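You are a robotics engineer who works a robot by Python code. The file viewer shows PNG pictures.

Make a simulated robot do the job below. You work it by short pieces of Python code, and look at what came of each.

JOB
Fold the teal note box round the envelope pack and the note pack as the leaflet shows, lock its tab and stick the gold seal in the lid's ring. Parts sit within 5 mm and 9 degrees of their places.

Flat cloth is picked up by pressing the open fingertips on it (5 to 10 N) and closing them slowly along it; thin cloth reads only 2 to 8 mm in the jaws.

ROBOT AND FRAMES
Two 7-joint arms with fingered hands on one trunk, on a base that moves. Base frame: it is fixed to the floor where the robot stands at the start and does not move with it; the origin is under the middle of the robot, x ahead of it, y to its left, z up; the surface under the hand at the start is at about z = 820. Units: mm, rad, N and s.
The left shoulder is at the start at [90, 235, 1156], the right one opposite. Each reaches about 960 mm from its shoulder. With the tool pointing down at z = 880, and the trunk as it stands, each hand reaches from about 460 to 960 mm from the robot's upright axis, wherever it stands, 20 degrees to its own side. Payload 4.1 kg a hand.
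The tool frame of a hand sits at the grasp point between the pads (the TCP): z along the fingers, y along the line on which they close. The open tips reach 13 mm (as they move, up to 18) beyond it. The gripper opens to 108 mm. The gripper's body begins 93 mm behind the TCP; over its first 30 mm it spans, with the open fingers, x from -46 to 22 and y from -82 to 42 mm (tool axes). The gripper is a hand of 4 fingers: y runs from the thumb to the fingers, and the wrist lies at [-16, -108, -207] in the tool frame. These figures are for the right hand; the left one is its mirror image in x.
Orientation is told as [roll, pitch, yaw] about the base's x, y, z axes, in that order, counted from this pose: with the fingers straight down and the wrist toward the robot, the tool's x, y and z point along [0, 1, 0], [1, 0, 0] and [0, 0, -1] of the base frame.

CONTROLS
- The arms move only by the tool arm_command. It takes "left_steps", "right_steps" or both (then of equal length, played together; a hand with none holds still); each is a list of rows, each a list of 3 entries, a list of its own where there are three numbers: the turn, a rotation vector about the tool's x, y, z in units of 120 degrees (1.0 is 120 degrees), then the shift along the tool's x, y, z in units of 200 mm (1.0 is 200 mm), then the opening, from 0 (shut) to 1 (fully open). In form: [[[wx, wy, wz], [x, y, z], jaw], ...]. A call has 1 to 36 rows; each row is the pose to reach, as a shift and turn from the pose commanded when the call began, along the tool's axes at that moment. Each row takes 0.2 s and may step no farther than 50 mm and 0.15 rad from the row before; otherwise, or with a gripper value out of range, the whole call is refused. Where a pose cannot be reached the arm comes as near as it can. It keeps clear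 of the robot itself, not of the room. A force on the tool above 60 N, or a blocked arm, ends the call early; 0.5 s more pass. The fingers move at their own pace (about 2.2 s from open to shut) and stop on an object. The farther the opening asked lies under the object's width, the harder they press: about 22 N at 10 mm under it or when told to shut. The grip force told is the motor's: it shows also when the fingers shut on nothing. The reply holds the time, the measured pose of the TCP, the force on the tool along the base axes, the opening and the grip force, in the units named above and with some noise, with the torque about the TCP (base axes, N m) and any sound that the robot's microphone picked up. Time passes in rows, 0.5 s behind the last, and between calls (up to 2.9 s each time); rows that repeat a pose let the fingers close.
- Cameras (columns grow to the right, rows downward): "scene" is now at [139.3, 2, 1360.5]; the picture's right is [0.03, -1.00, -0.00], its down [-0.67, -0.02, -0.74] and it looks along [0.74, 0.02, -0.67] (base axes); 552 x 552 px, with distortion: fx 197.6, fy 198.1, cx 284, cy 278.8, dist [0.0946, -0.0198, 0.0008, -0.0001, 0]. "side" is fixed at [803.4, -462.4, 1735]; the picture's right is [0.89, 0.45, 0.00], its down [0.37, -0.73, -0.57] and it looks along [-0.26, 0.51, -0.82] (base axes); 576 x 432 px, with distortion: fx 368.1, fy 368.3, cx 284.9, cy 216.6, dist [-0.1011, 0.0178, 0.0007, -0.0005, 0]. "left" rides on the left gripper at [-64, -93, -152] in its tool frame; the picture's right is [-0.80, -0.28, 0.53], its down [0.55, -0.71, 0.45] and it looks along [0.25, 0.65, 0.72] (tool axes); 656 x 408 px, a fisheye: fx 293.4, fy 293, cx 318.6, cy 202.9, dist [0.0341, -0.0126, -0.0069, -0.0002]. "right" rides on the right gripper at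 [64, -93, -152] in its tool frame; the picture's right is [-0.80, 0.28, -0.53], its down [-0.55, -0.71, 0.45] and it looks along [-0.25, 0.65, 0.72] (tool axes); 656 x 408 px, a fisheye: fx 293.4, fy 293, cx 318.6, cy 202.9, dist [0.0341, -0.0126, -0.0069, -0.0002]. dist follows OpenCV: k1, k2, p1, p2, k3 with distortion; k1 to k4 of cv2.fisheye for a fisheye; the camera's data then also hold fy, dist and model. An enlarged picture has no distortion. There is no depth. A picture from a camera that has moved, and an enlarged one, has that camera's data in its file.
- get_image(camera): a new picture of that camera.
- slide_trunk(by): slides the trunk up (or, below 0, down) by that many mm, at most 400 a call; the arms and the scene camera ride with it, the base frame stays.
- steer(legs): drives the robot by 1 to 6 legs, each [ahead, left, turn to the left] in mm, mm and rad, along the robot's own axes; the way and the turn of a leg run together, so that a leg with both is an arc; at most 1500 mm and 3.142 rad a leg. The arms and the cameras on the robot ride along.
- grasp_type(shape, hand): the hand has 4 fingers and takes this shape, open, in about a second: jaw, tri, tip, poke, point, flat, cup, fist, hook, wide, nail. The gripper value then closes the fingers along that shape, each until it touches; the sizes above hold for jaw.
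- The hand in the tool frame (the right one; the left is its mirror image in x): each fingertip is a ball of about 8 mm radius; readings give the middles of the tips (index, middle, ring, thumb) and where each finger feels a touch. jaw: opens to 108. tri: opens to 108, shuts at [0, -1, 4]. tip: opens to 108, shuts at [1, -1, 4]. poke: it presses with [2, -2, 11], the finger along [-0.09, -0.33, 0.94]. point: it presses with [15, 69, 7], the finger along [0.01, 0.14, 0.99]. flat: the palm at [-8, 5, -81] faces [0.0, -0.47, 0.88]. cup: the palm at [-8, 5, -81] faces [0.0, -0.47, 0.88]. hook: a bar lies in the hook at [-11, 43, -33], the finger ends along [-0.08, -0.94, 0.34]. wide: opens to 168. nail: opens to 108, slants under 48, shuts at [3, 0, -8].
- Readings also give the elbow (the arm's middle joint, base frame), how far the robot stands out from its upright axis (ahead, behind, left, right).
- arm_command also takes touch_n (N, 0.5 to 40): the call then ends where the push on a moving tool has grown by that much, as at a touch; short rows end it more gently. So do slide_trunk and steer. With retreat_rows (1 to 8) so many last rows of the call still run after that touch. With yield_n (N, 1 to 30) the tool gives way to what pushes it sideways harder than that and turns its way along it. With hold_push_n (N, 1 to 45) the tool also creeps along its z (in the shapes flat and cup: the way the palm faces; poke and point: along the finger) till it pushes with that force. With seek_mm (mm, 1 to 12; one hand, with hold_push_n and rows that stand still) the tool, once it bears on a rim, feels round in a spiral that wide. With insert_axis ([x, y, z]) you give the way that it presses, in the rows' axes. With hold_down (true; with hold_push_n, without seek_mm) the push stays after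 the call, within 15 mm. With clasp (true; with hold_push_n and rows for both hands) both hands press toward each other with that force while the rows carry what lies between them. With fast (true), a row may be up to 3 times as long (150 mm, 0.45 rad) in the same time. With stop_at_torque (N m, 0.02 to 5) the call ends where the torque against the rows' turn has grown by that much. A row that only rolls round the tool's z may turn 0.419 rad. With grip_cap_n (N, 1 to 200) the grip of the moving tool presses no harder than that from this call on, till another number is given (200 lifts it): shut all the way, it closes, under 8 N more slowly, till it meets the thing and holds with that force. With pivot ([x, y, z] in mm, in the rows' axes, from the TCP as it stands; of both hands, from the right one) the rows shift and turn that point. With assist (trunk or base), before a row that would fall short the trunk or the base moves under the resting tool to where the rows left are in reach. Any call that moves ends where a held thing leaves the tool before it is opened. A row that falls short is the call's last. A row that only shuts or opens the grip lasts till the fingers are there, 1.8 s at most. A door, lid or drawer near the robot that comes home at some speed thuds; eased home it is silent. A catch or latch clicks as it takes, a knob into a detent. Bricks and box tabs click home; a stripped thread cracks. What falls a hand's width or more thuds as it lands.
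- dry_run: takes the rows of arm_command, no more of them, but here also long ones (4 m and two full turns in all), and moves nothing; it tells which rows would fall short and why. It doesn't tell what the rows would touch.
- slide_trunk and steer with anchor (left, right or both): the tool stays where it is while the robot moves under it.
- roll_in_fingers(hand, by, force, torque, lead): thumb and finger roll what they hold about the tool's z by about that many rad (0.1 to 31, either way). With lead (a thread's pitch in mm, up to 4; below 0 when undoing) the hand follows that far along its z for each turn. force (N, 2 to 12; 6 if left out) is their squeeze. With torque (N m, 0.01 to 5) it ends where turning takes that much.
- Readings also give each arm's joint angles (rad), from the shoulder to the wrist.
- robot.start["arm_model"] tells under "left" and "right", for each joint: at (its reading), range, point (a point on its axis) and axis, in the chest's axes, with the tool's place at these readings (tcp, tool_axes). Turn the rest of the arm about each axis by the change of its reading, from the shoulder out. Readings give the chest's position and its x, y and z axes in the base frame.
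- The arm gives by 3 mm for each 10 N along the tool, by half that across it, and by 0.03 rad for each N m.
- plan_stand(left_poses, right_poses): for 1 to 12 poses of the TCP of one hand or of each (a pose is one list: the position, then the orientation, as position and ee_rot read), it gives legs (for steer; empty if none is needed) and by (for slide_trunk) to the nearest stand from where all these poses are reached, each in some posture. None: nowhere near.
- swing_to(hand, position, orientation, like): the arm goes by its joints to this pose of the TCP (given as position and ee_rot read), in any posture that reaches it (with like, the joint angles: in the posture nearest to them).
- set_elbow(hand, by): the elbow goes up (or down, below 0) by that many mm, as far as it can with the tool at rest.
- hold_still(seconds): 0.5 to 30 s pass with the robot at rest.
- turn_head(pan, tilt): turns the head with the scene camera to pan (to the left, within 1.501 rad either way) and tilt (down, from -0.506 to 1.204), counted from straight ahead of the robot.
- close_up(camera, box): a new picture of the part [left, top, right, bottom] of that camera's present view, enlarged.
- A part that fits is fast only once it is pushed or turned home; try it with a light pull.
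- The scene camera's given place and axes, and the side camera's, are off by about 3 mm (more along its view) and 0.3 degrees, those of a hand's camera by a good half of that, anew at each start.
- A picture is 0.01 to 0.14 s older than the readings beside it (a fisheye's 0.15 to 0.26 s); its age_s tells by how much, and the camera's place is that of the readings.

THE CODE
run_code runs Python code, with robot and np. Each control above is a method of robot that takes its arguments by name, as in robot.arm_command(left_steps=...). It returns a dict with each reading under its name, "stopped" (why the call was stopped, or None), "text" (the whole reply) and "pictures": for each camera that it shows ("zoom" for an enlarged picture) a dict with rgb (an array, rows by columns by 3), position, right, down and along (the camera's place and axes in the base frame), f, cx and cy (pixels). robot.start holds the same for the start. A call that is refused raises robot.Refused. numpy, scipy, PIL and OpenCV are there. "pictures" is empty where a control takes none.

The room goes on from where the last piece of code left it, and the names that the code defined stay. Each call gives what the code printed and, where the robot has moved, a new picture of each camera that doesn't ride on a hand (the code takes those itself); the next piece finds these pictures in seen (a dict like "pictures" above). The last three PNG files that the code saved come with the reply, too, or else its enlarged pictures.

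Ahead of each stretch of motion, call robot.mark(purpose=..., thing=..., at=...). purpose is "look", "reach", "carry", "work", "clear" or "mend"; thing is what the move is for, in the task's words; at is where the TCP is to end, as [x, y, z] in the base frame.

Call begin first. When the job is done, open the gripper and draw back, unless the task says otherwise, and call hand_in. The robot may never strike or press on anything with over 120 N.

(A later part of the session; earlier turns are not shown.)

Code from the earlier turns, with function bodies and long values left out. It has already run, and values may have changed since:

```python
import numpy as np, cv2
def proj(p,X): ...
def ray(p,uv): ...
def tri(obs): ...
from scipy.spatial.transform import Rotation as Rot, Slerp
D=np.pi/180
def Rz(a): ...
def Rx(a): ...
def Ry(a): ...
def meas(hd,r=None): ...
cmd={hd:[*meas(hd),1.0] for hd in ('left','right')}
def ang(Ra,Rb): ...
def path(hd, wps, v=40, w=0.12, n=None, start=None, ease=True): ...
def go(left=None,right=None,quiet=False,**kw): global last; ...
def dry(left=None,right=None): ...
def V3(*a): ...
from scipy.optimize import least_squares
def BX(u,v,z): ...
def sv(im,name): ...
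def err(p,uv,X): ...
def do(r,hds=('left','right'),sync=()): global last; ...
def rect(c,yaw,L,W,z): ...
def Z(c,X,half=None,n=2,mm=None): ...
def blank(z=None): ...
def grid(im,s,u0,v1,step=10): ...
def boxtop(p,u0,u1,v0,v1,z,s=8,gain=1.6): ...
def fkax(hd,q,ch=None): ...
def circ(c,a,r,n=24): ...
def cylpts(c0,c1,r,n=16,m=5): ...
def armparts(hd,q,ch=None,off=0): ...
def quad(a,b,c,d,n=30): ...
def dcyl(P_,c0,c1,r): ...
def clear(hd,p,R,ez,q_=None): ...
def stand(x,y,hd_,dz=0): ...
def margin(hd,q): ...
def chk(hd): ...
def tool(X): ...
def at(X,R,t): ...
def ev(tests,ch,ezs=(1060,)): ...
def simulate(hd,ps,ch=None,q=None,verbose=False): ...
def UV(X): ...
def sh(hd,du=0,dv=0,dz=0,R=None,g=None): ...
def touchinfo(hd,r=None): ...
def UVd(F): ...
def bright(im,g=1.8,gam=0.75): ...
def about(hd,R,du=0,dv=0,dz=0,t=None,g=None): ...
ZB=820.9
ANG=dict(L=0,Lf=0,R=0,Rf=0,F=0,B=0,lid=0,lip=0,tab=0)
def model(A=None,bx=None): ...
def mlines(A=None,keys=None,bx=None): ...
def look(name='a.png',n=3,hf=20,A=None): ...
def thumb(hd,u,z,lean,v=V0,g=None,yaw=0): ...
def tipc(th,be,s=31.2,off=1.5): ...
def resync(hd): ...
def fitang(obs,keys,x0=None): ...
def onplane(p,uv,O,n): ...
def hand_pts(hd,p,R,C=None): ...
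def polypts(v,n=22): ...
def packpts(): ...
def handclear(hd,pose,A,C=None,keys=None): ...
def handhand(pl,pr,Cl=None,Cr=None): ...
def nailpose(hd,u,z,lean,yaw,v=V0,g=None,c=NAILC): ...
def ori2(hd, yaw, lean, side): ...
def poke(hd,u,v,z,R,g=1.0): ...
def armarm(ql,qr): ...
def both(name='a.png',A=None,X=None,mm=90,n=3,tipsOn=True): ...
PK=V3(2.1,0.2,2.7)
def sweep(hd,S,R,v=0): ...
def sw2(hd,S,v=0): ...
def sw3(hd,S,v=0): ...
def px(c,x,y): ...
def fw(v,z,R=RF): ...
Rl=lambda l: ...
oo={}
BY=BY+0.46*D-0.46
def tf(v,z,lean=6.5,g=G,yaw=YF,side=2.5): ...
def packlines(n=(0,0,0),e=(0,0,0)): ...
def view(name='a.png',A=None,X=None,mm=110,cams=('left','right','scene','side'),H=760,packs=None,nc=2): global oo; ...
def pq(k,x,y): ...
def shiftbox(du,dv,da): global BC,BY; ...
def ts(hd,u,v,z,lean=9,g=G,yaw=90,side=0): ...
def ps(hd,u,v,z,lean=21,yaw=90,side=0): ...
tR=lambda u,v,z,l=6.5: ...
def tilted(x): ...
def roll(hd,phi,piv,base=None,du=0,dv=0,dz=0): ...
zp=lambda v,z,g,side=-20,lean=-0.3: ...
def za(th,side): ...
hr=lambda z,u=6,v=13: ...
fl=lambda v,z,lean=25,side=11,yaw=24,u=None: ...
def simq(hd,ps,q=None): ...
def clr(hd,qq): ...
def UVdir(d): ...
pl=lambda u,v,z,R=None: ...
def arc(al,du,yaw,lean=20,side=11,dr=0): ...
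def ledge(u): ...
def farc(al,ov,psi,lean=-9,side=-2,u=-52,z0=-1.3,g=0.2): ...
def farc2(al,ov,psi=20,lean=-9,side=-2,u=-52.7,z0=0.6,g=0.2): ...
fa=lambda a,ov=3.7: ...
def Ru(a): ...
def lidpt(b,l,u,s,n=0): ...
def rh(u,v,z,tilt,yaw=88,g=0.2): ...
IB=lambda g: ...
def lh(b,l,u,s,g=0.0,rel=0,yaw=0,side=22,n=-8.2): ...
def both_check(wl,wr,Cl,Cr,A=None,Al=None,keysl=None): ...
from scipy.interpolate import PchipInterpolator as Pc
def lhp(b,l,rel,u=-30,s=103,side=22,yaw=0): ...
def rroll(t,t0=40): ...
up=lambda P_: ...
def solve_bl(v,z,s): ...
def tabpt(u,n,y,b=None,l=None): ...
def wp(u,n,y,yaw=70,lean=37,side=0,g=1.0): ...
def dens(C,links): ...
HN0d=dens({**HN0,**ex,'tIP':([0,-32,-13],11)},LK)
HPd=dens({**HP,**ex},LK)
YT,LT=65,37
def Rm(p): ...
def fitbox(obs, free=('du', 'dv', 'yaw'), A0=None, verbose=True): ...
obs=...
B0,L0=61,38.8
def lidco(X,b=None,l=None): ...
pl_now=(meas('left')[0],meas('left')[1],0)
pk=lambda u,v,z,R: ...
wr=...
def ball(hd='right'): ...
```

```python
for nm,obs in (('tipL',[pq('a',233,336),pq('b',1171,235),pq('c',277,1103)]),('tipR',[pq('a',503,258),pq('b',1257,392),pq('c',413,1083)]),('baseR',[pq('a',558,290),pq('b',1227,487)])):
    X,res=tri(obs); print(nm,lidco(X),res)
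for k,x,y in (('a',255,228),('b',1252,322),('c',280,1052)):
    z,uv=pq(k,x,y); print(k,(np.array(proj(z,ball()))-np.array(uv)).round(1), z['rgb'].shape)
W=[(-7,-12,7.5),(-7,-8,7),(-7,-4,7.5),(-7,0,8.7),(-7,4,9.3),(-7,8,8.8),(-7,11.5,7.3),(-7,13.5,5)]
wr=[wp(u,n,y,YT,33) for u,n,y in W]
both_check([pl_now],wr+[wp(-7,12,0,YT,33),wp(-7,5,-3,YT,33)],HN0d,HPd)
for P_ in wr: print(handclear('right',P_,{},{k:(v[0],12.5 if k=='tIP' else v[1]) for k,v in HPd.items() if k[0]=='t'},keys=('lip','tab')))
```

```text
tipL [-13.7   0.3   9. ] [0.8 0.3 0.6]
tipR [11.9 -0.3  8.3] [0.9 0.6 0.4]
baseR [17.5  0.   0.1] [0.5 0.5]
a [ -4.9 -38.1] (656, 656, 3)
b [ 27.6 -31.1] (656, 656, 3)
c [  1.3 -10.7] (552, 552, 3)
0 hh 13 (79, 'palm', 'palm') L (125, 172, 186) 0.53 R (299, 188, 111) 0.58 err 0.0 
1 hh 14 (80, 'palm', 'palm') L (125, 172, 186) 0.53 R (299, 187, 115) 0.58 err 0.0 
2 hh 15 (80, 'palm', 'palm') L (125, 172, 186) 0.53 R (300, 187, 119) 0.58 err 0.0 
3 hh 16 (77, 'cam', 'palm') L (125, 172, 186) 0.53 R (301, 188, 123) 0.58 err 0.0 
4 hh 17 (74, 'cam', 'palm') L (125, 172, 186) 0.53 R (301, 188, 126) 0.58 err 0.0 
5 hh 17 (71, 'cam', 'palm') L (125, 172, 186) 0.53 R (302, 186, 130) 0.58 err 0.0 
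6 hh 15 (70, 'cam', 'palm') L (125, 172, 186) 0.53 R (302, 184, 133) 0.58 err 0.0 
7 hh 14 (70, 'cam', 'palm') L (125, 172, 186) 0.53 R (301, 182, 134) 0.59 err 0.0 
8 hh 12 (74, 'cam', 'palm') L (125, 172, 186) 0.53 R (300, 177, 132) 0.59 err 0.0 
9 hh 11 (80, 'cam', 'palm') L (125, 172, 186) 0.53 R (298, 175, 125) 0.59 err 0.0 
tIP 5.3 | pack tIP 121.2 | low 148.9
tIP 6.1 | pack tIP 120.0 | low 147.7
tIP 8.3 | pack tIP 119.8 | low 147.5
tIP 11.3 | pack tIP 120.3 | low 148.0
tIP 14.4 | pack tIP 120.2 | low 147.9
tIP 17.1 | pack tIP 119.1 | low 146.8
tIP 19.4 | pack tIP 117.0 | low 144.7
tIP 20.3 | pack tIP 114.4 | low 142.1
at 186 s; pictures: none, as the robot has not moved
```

```python
W=[(-6.5,-12,7.0),(-6.5,-7.5,6.8),(-6.5,-3,7.8),(-6.5,1.5,9),(-6.5,6,9.2),(-6.5,10,8.3),(-6.5,12,7.2)]
wr=[wp(u,n,y,YT,33) for u,n,y in W]; wr+=[wr[-1]]
robot.mark(purpose='work',thing='tab of the note box',at=[float(x) for x in wr[-1][0]])
r=go(right=wr); touchinfo('right'); touchinfo('left'); print('ball',lidco(ball()))
view('a.png',A={'tab':90},X=[tabpt(-5,3,0),tabpt(-5,3,0),tabpt(0,0,0),BX(0,10,860)],mm=[35,40,45,100])
```

```text
t 187.9 stopped: None
right p [756.3, -117.2, 969.5] rpy [-11.1 -36.5  91.9] F [-0.6, 0.9, 1.0] open 0.1 grip 0.0 elb [500.9, -570.3, 1096.9]
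   tips [[2.1, 1.0, 3.0], [-9.7, -4.5, -51.5], [-26.9, -8.2, -60.0], [5.8, -3.7, -44.4]] err [-2.7 -0.3  0.9] 0.29 q [1.084, 1.028, -0.965, 1.801, 2.281, -0.541, -1.038]
  > left_touch: [[-0.8, 2.7, -6.2], -, -, [-1.8, 0.8, -6.2]]
  > right_touch: [[-1.4, -0.8, 9.0], -, -, -]
  > right joints allow a turn about the tool's z of: [1.222, -2.793]
right tips uv [[-8.0, 27.4, 967.4], [17.2, 5.3, 1001.4]] touch [[-1.4, -0.8, 9.0], None, None, None] F(u,v,z) [-1.05 -0.24  1.  ]
left tips uv [[-29.3, 50.4, 951.3], [-28.8, 38.3, 950.9]] touch [[-0.8, 2.7, -6.2], None, None, [-1.8, 0.8, -6.2]] F(u,v,z) [-0.27  0.42 -2.2 ]
ball [-7.2 14.4  8.5]
at 188 s; pictures: scene, side, a.png
```

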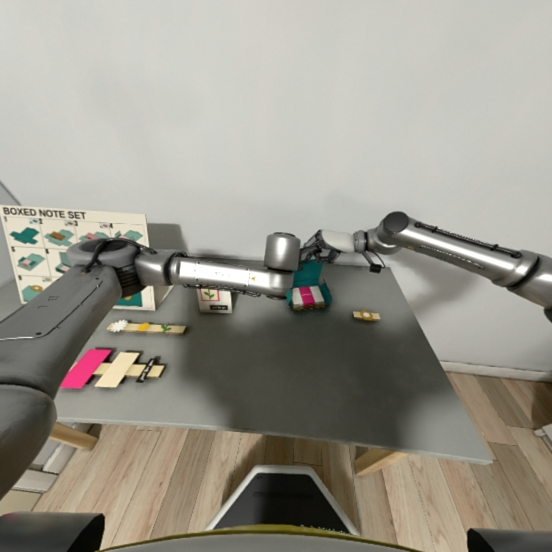

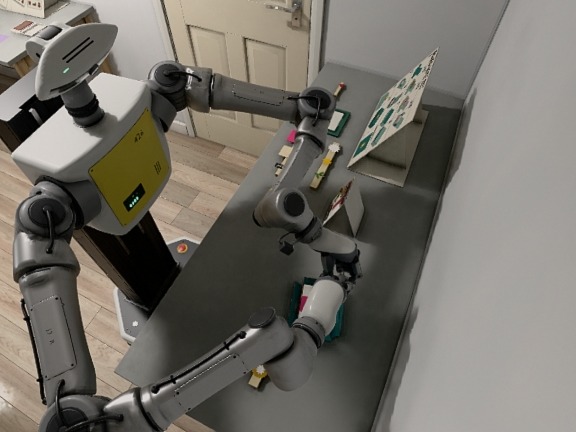

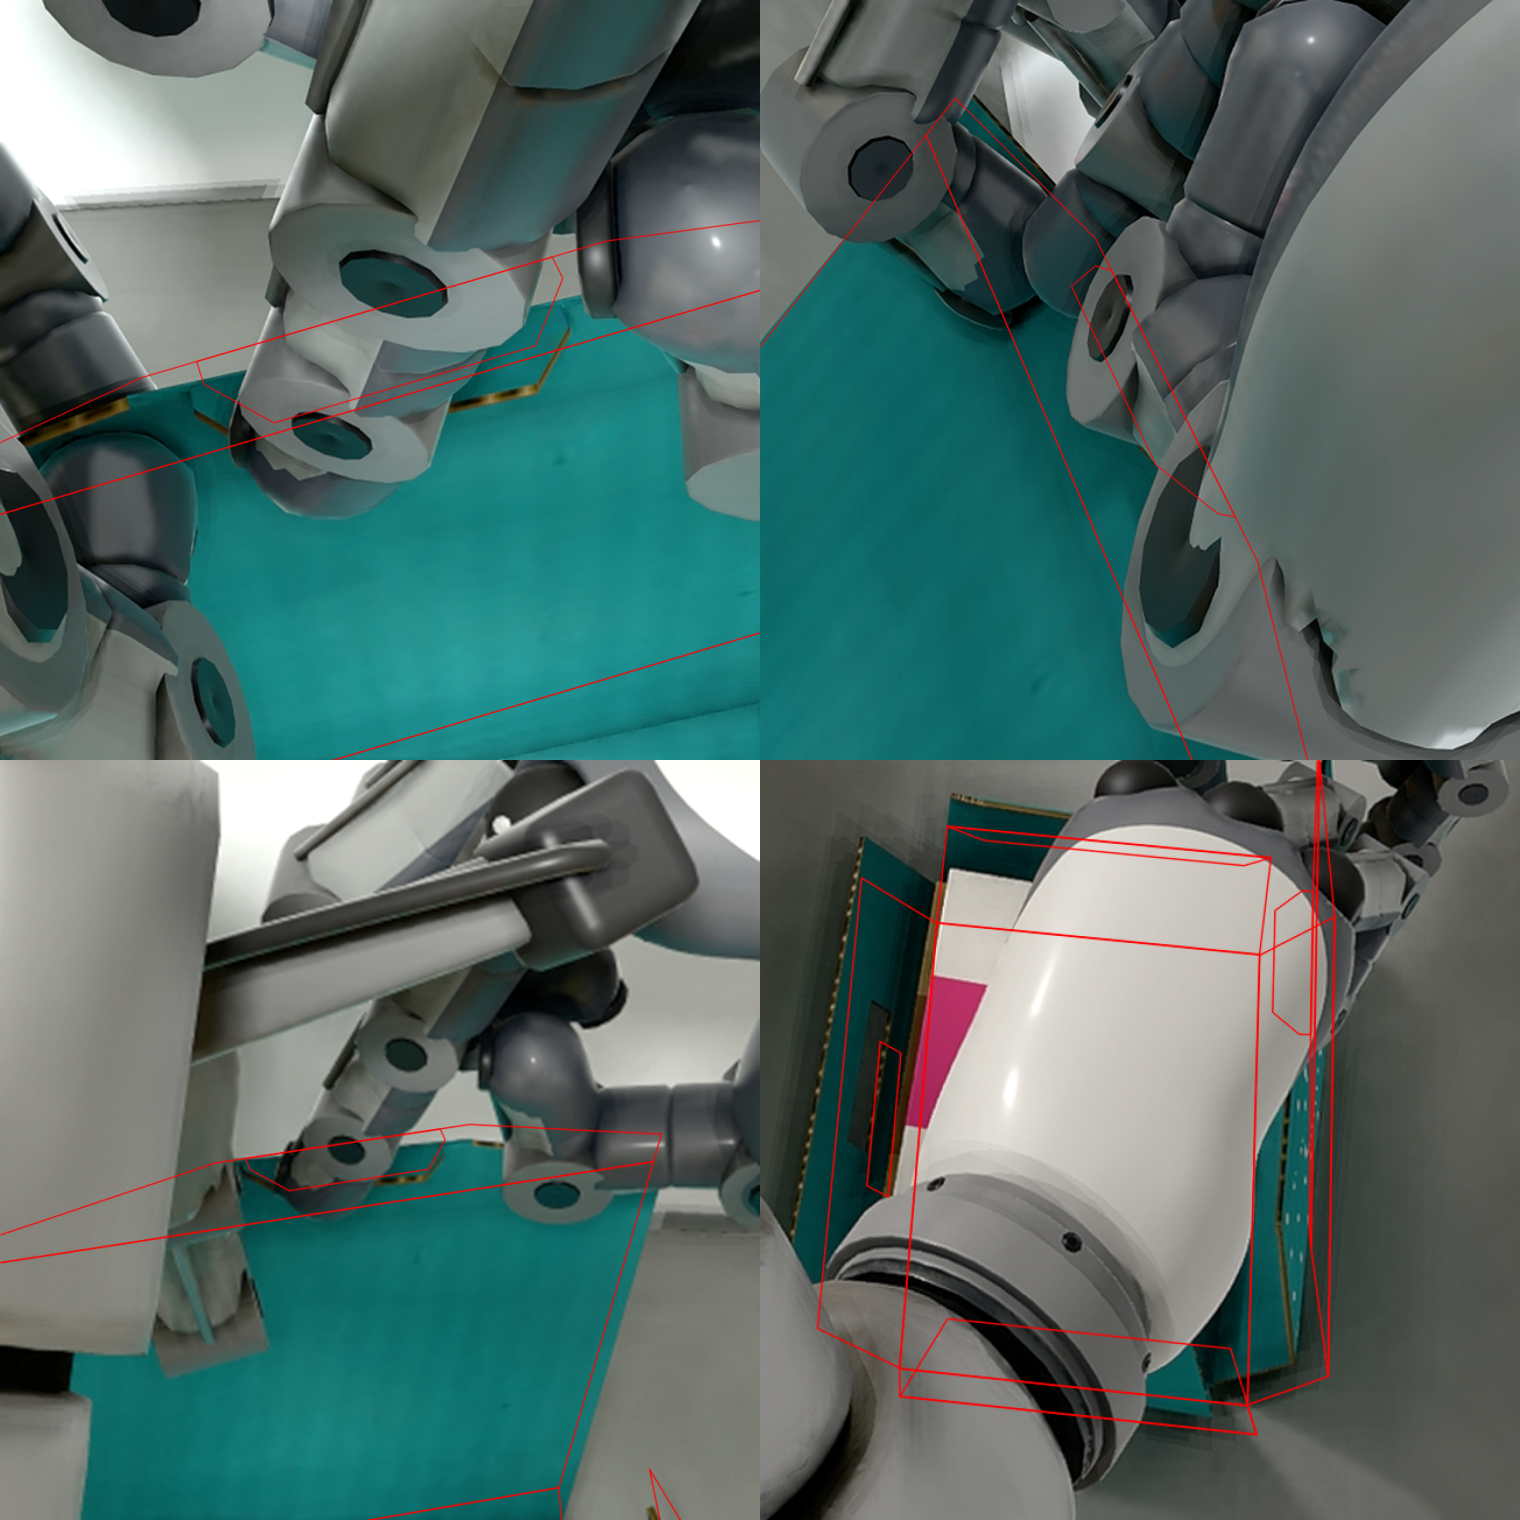

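```python
for nm,obs in (('tipR',[pq('a',539,390),pq('c',427,1179)]),('shoulderR',[pq('a',571,329),pq('c',446,1153)])):
    X,res=tri(obs); print(nm,lidco(X),res)
def onplane(ob,y):  # ray meets the plane y'=const of the lid frame
    z,uv=ob; d=ray(z,uv)[0]; o=z['position']; ts_=np.linspace(50,700,1301); c=[lidco(o+t*d) for t in ts_[::10]]; c=np.array(c); i=np.argmin(abs(c[:,2]-y)); tt=ts_[::10][i]
    c=np.array([lidco(o+t*d) for t in np.linspace(tt-6,tt+6,61)]); return c[np.argmin(abs(c[:,2]-y))]
print('baseL',onplane(pq('a',190,394),0),'lip shoulder L',onplane(pq('a',128,400),0),'tipR',onplane(pq('a',539,390),0),'lipR shoulder',onplane(pq('c',476,1142),0))
X=meas('right')[0]+meas('right')[1]@V3(-1.4,-0.8,9.0); print('touch',lidco(X))
view('a.png',A={'tab':90},X=[tabpt(5,5,0),tabpt(5,5,0)],mm=[22,26],cams=('left','scene'),H=800)
```

```text
tipR [ 9.9 15.9  4.8] [0.5 0.5]
shoulderR [14.7 11.4  5.8] [0.5 0.5]
baseL [-19.5   3.4   0.1] lip shoulder L [-25.4   2.1   0. ] tipR [11.4 13.5 -0. ] lipR shoulder [23.2  4.5  0. ]
touch [-8.1 10.2  2.6]
at 188 s; pictures: a.png
```

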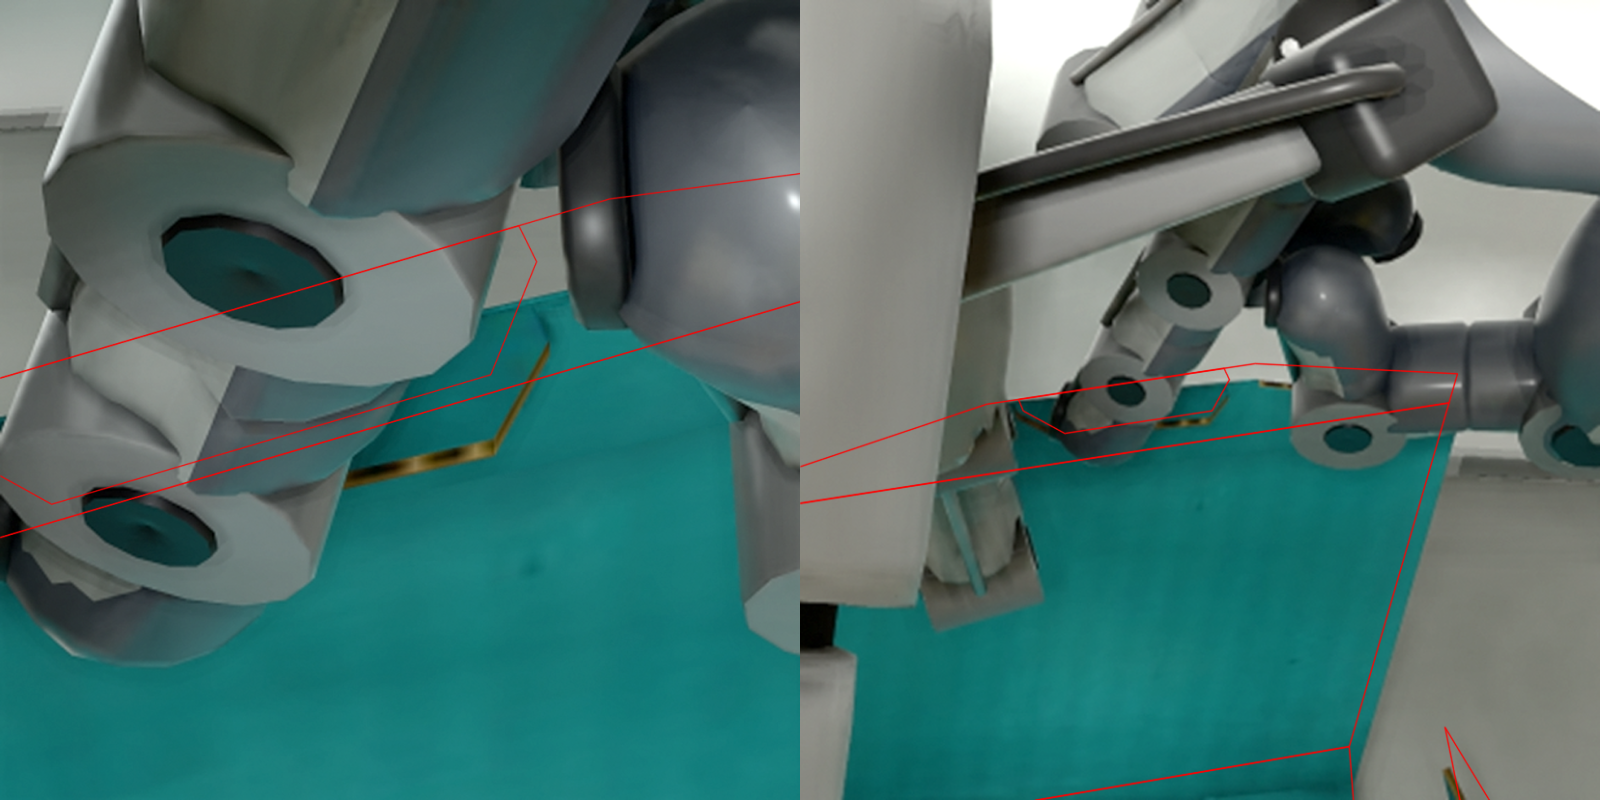

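```python
W=[(-6.5,12.2,5),(-6.5,12.3,2),(-6.5,11.6,-1.2),(-6.5,9.8,-3.6),(-6.5,7.5,-4.5),(-6.5,5.8,-4.6)]
wr=[wp(u,n,y,YT,33) for u,n,y in W]; wr+=[wr[-1]]
robot.mark(purpose='work',thing='tab of the note box',at=[float(x) for x in wr[-1][0]])
r=go(right=wr); touchinfo('right'); touchinfo('left'); print('ball',lidco(ball()))
t=r.get('right_touch'); 
if t and t[0]: print('touch',lidco(meas('right')[0]+meas('right')[1]@V3(*t[0])))
view('a.png',A={'tab':150},X=[tabpt(0,3,0),tabpt(-5,3,0),tabpt(0,0,0),BX(0,10,860)],mm=[28,40,32,100])
```

```text
t 189.8 stopped: None
right p [764.6, -113.4, 959.1] rpy [-10.9 -36.4  91.8] F [-2.4, -2.3, 0.0] open 0.1 grip 0.1 elb [506.2, -567.4, 1090.5]
   tips [[3.1, -2.8, 3.3], [-9.7, -4.5, -51.5], [-26.9, -8.2, -60.0], [5.8, -3.7, -44.4]] err [-2.   0.7  1.1] 0.39 q [1.07, 0.997, -0.956, 1.765, 2.272, -0.557, -1.058]
  > left_touch: [[-2.0, 1.9, -6.0], -, -, [0.5, 1.7, -5.9]]
  > right_touch: [[-3.7, 2.0, 7.9], -, -, -]
  > right joints allow a turn about the tool's z of: [1.047, -2.618]
right tips uv [[-6.3, 34.7, 954.4], [16.6, 14.5, 991.1]] touch [[-3.7, 2.0, 7.9], None, None, None] F(u,v,z) [ 1.3  -3.06  0.  ]
left tips uv [[-29.6, 50.8, 952.1], [-29.1, 38.6, 951.7]] touch [[-2.0, 1.9, -6.0], None, None, [0.5, 1.7, -5.9]] F(u,v,z) [-1.35  2.65 -0.4 ]
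ball [-7.8  7.2 -3.3]
touch [-9.3  0.2 -6.7]
at 190 s; pictures: scene, side, a.png
```

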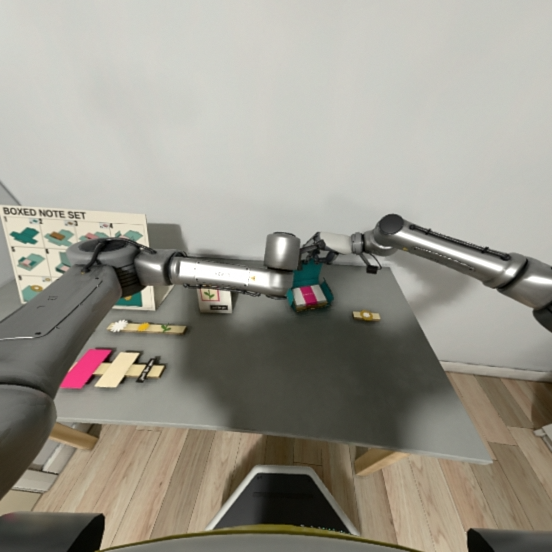

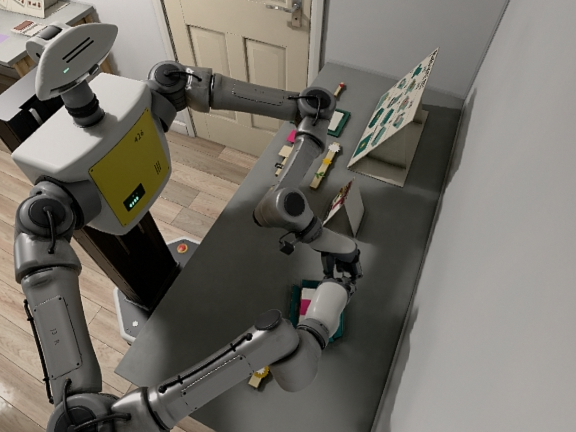

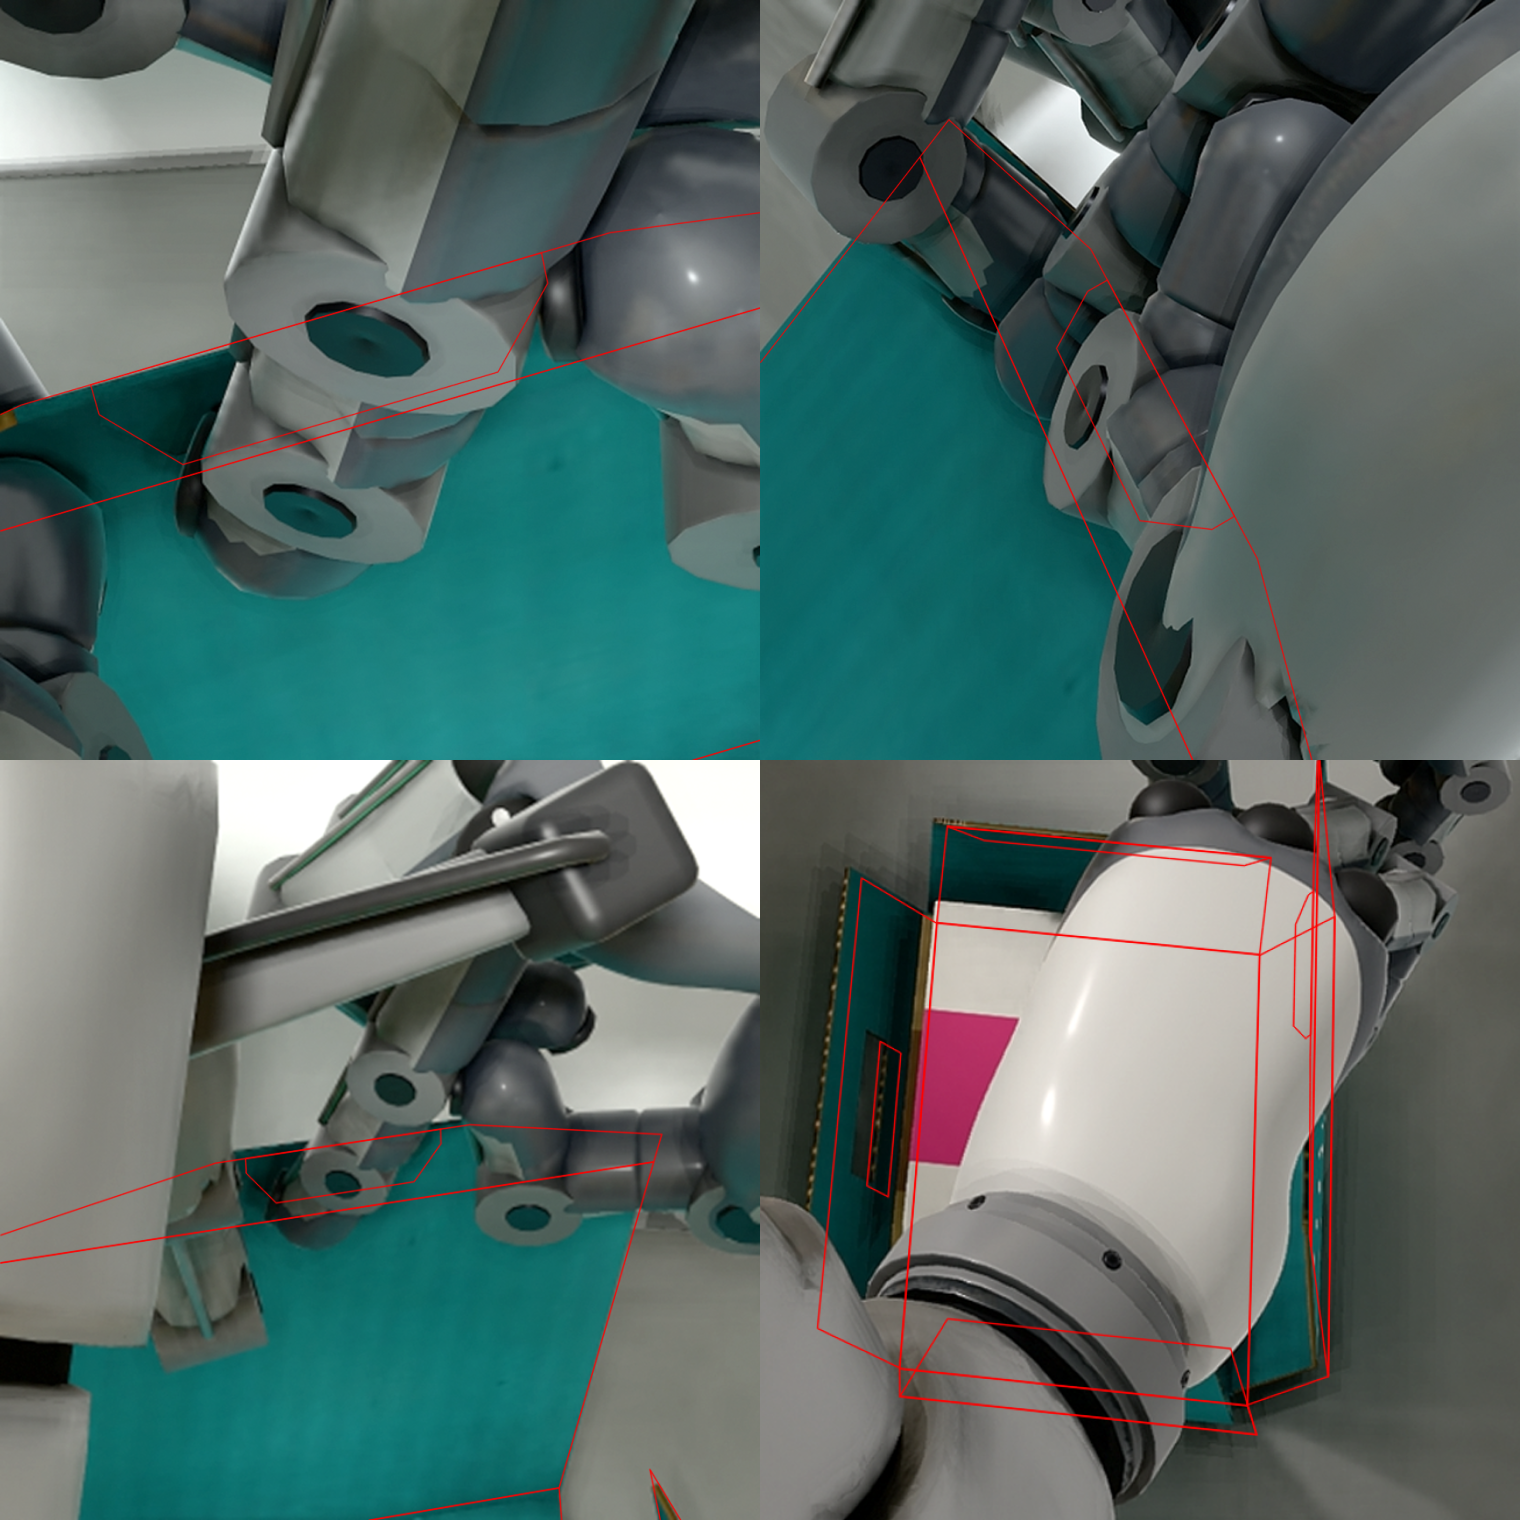

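```python
def lclamp(u,y,side,g,n=1.0,rel=0):
    R=Ru(B0+L0-90+rel)@ori2('left',0,0,side); return (at(tabpt(u,n,y),R,V3(-1.7,-0.2,-7.6)),R,g)
print(ang(lclamp(-29.5,-11.9,24,0)[1],cmd['left'][1])/D,lclamp(-29.5,-11.9,24,0)[0]-cmd['left'][0])
K=np.array([[0,-29.5,-11.9,24,0],[2,-29.5,-11.9,24,0],[3,-29.7,-12,24.2,0.09],[4,-32,-13,27,0.12],[7,-46,-22,40,0.12],[9,-51,-30,45,0.11],[10,-51,-30.5,45,0.04],[11,-51,-30.5,45,0],[13,-51,-30.5,45,0]])
f=Pc(K[:,0],K[:,1:]); wl=[lclamp(*f(i)) for i in range(1,14)]; wl=[(p,R,max(0,g)) for p,R,g in wl]
K=np.array([[0,-6.5,5.8,-4.6,33],[1,-6.5,10.5,-3,33],[2,-6.5,13.5,3,33],[3,-6.5,13,11,32],[5,-8,4,17,28],[7,-14,-10,15,24],[9,-22,-15,7,21],[11,-26,-15,-2,19],[12,-26,-14.5,-4,19],[13,-26,-14,-4.4,19]])
f=Pc(K[:,0],K[:,1:]); wr=[wp(*f(i)[:3],YT,f(i)[3]) for i in range(1,14)]
both_check(wl,wr,HN0d,HPd,A={'tab':95})
Wl=[(-26,-9,-4.4),(-26,-4,-3),(-26,2,-3),(-26,8,-4.5),(-26,13,-7.5),(-26,15.5,-10.5)]
for u,n,y in Wl:
    P_=wp(u,n,y,YT,19); ph=np.degrees(np.arctan2(n,y+17.4)+np.arcsin(8.25/np.hypot(n,y+17.4)))
    print(round(ph),round(np.hypot(n,y+17.4),1),round(handhand(wl[-1],P_,HN0d,HPd)),handclear('right',P_,{'tab':95,'lip':ph},{k:(v[0],12.5 if k=='tIP' else v[1]) for k,v in HPd.items() if k[0] in 'tmr'},keys=('lid','lip','tab')).split('|')[0],handclear('left',wl[-1],{'tab':95,'lip':ph},HN0d,keys=('lip','tab')).split('|')[0])
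dry(left=wl,right=wr)
```

```text
3.5876903843762094 [-0.83 -1.01 -1.25]
0 hh 12 (81, 'cam', 'palm') L (125, 172, 184) 0.52 R (300, 174, 130) 0.58 err 0.0 R:idxiDIP0.25 -4.8 | pack idx 101.9 | low 129.6
1 hh 14 (76, 'cam', 'palm') L (125, 172, 184) 0.52 R (301, 180, 134) 0.58 err 0.0 R:idx -1.3 | pack idx 107.3 | low 135.0
2 hh 19 (72, 'cam', 'palm') L (125, 172, 184) 0.52 R (302, 191, 135) 0.59 err 0.0 R:idx 5.2 | pack idx 115.3 | low 143.0
3 hh 24 (77, 'cam', 'palm') L (123, 168, 186) 0.51 R (301, 201, 133) 0.62 err 0.0 R:idx 8.6 | pack idx 119.9 | low 147.6
4 hh 29 (87, 'cam', 'palm') L (121, 162, 190) 0.49 R (298, 210, 129) 0.65 err 0.0 R:idx 10.0 | pack idx 122.7 | low 150.4
5 hh 31 (101, 'cam', 'palm') L (120, 149, 193) 0.48 R (293, 212, 123) 0.68 err 0.0 R:idx 9.5 | pack idx 123.5 | low 151.1
6 hh 32 (107, 'palm', 'palm') L (106, 135, 196) 0.48 R (287, 214, 119) 0.72 err 0.0 R:idx 10.7 | pack idx 123.8 | low 150.8
7 hh 32 (110, 'palm', 'palm') L (95, 122, 197) 0.49 R (280, 212, 118) 0.75 err 0.0 R:idx 10.5 | pack idx 121.5 | low 148.1
8 hh 29 (108, 'palm', 'palm') L (89, 114, 198) 0.5 R (273, 209, 118) 0.77 err 0.0 R:idx 9.3 | pack idx 117.6 | low 143.8
9 hh 24 (103, 'palm', 'palm') L (89, 113, 198) 0.5 R (268, 205, 118) 0.77 err 0.0 R:idx 7.9 | pack idx 113.0 | low 139.0
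10 hh 21 (99, 'palm', 'palm') L (89, 113, 198) 0.5 R (264, 201, 119) 0.77 err 0.0 R:idx 7.7 | pack idx 109.1 | low 134.9
11 hh 20 (99, 'palm', 'palm') L (89, 113, 198) 0.5 R (264, 199, 119) 0.77 err 0.0 R:idxiDIP0.25 7.0 | pack idx 107.1 | low 132.9
12 hh 20 (99, 'palm', 'palm') L (89, 113, 198) 0.5 R (264, 199, 119) 0.77 err 0.0 R:idxiDIP0.25 6.5 | pack idx 106.5 | low 132.4
-3 15.8 20 tIP 4.8  mDIP 6.4 
18 14.9 22 tIP 7.2  mDIP 6.4 
42 14.5 23 tIP 10.8  mDIP 6.4 
65 15.2 23 tIP 15.0  mDIP 6.4 
83 16.3 21 tIP 18.2  mDIP 6.4 
95 17.0 19 tIP 19.6  th 5.2 
every row is in reach
left fingertips at the last pose, as now bent (base frame): [[762.0, -67.0, 933.0], [733.0, -27.0, 961.0], [724.0, -11.0, 953.0], [751.0, -70.0, 932.0]]
right fingertips at the last pose, as now bent (base frame): [[773.0, -88.0, 959.0], [777.0, -112.0, 1009.0], [792.0, -120.0, 1017.0], [762.0, -108.0, 1000.0]]
at 190 s; pictures: scene, side
```

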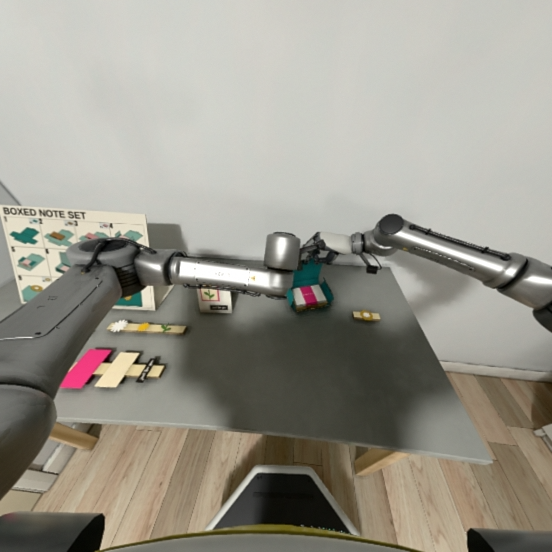

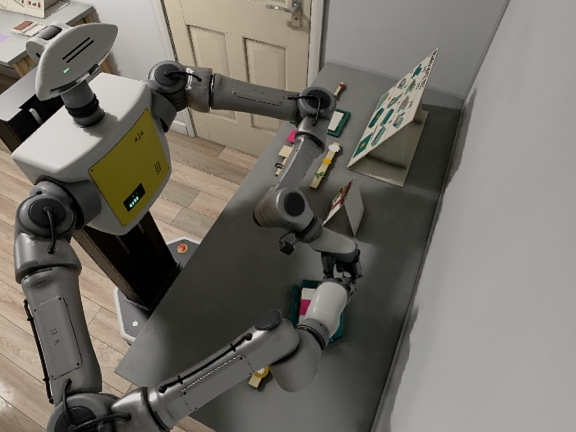

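```python
P0=lclamp(-29.5,-11.9,24,0); dR=Rot.from_matrix(cmd['left'][1]@P0[1].T).as_rotvec(); dp=cmd['left'][0]-P0[0]
wts=[1,1,1,.85,.6,.35,.15,0,0,0,0,0,0]
wl2=[(p+dp*k,Rot.from_rotvec(dR*k).as_matrix()@R,g) for (p,R,g),k in zip(wl,wts)]
robot.mark(purpose='reach',thing='lip of the note box',at=[float(x) for x in wr[-1][0]])
r=go(left=wl2,right=wr); touchinfo('left'); print('ball',lidco(ball()))
view('a.png',A={'tab':95},X=[tabpt(-25,0,-15),tabpt(-15,0,-10),tabpt(-10,0,-15),BX(0,10,870)],mm=[45,50,60,100])
```

```text
t 193.6 stopped: None
left p [758.3, -71.8, 922.9] rpy [-45.   -9.7  20.9] F [-0.2, -0.6, 0.6] open 0.0 grip 22.4 elb [456.8, 342.8, 1015.1]
   tips [[-3.2, 5.6, -7.8], [8.9, -3.3, -62.2], [27.3, -5.7, -69.9], [-3.1, -6.0, -8.8]] err [-2.2 -1.1 -1.7] 0.14 q [1.023, 0.749, -1.281, 2.037, 0.099, -1.086, 2.278]
right p [774.8, -87.2, 962.7] rpy [ -9.9 -22.9  89.3] F [-0.5, 1.6, 0.8] open 0.1 grip 0.0 elb [534.9, -530.5, 1169.8]
   tips [[1.3, 0.6, 3.6], [-9.7, -4.5, -51.5], [-26.9, -8.2, -60.0], [5.8, -3.7, -44.4]] err [-3.1  1.2  0.7] 0.27 q [1.386, 0.981, -1.299, 1.777, 2.063, -0.485, -0.719]
  > left_touch: [[-1.0, 2.8, -5.5], -, -, [-0.7, 0.4, -5.7]]
  > left joints allow a turn about the tool's z of: [6.283, -1.571]
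  > right joints allow a turn about the tool's z of: [0.175, -2.793]
left tips uv [[-49.8, 50.1, 931.5], [-50.6, 38.5, 930.2]] touch [[-1.0, 2.8, -5.5], None, None, [-0.7, 0.4, -5.7]] F(u,v,z) [ 0.49 -0.4   0.6 ]
ball [-28.2 -11.7  -3.3]
at 194 s; pictures: scene, side, a.png
```

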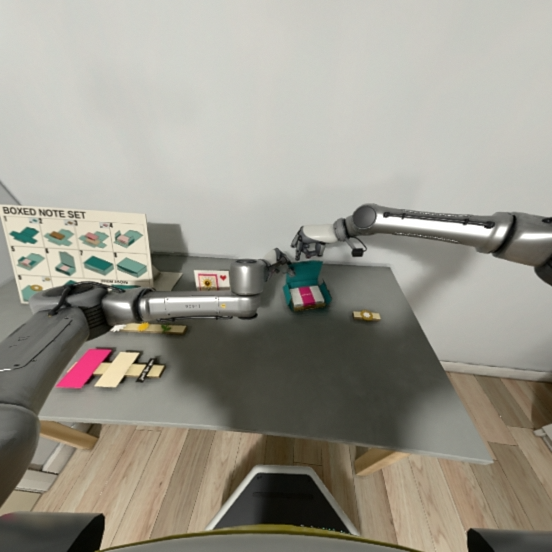

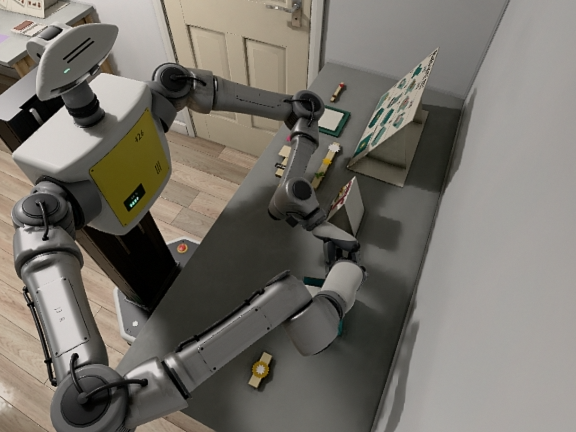

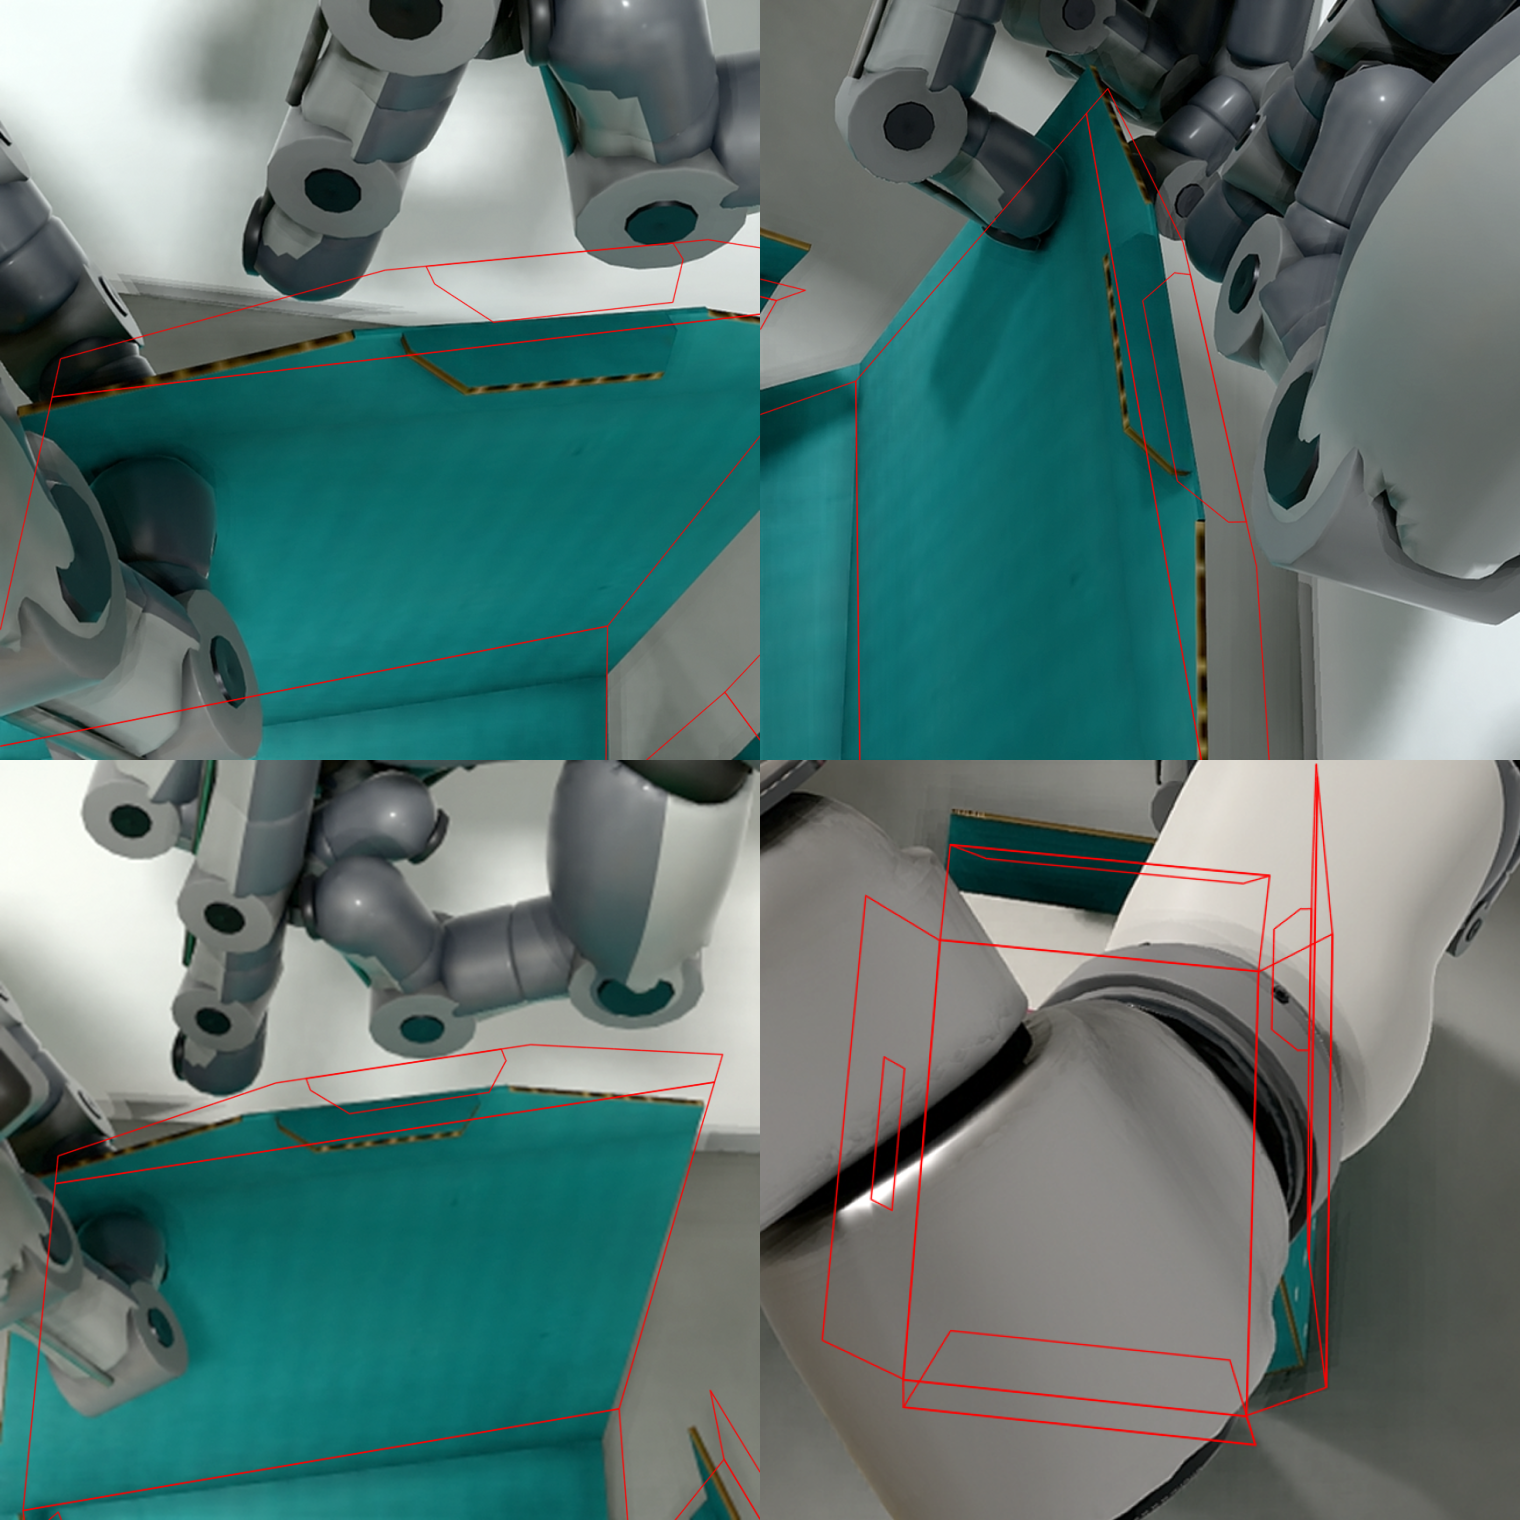

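```python
ANG['tab']=95
obs=[(('tab',2),pq('a',470,391)),(('tab',3),pq('a',661,376)),(('tab',2),pq('b',1106,257)),(('tab',3),pq('b',1128,428)),(('tab',2),pq('c',315,1149)),(('tab',3),pq('c',464,1132)),
(('lip',2),pq('a',353,335)),(('lip',3),pq('a',708,313)),(('lip',2),pq('b',1152,202)),(('lip',3),pq('b',1201,520)),(('lip',2),pq('c',242,1118)),(('lip',3),pq('c',510,1088)),(('lip',4),pq('c',703,1104)),(('lip',1),pq('a',18,411)),(('lip',1),pq('b',1093,67)),
(('B',2),pq('a',607,676)),(('B',2),pq('c',603,1442)),(('B',1),pq('b',862,363)),(('Rf',2),pq('c',692,1428)),(('Lf',1),pq('d',953,810)),(('Lf',2),pq('b',810,246))]
P,bx_=fitbox(obs,('du','dv','yaw','B','lid','lip','tab'))
P,bx_=fitbox(obs,('du','dv','yaw','B','lid','tab'))
```

```text
{'du': -9.3, 'dv': -5.8, 'yaw': -3.8, 'B': 55.2, 'lid': 46.4, 'lip': 1.3, 'tab': 88.3} [2.1 1.8 2.  2.2 0.9 0.2 1.9 2.1 2.1 2.3 1.1 0.1 1.  2.3 1.6 1.9 0.7 1.5 0.8 8.6 3. ]
{'du': -9.3, 'dv': -5.8, 'yaw': -3.8, 'B': 55.3, 'lid': 46.5, 'tab': 89.7} [2.1 1.9 1.9 2.1 0.9 0.2 1.9 2.1 2.1 2.2 1.1 0.1 1.1 2.2 1.8 1.9 0.7 1.5 0.8 8.6 3. ]
at 194 s; pictures: none, as the robot has not moved
```

```python
M=model({k:P[k] for k in ANG},bx_)
shiftbox(P['du'],P['dv'],P['yaw']); B0,L0=float(P['B']),float(P['lid']); ANG.update(B=B0,lid=L0,tab=90)
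for key in 'abc':
    E=[]
    for (k,i),(z,uv) in obs:
        if z is oo[key] and k in('lip','tab'):
            d=ray(z,uv)[0]; e=M[k][i]-z['position']; E.append(-(e-d*(d@e)))
    e=np.mean(E,0); print(key,'seen minus model (u,n,y)',lidco(tabpt(0,0,0)+e)-lidco(tabpt(0,0,0)))
pl_now=(meas('left')[0],meas('left')[1],0)
print('pinch',lidco(pl_now[0]+pl_now[1]@V3(-1.7,-0.2,-7.6)),'ball',lidco(ball()),'cmd ball',lidco(cmd['right'][0]+cmd['right'][1]@PK))
view('a.png',X=[tabpt(-25,0,-15),tabpt(-15,0,-10),tabpt(-10,0,-15)],mm=[45,50,60],cams=('left','right','scene'),H=620,nc=3)
```

```text
[ 723.24 -124.98  820.86] 17.0
a seen minus model (u,n,y) [ 0.7  1.7 -0.8]
b seen minus model (u,n,y) [ 0.5 -1.7  0.9]
c seen minus model (u,n,y) [-0.6 -0.2 -0. ]
pinch [-44.7   0.5 -29.9] ball [-22.8 -17.2  -2.2] cmd ball [-20.8 -19.6  -3.5]
at 194 s; pictures: a.png
```

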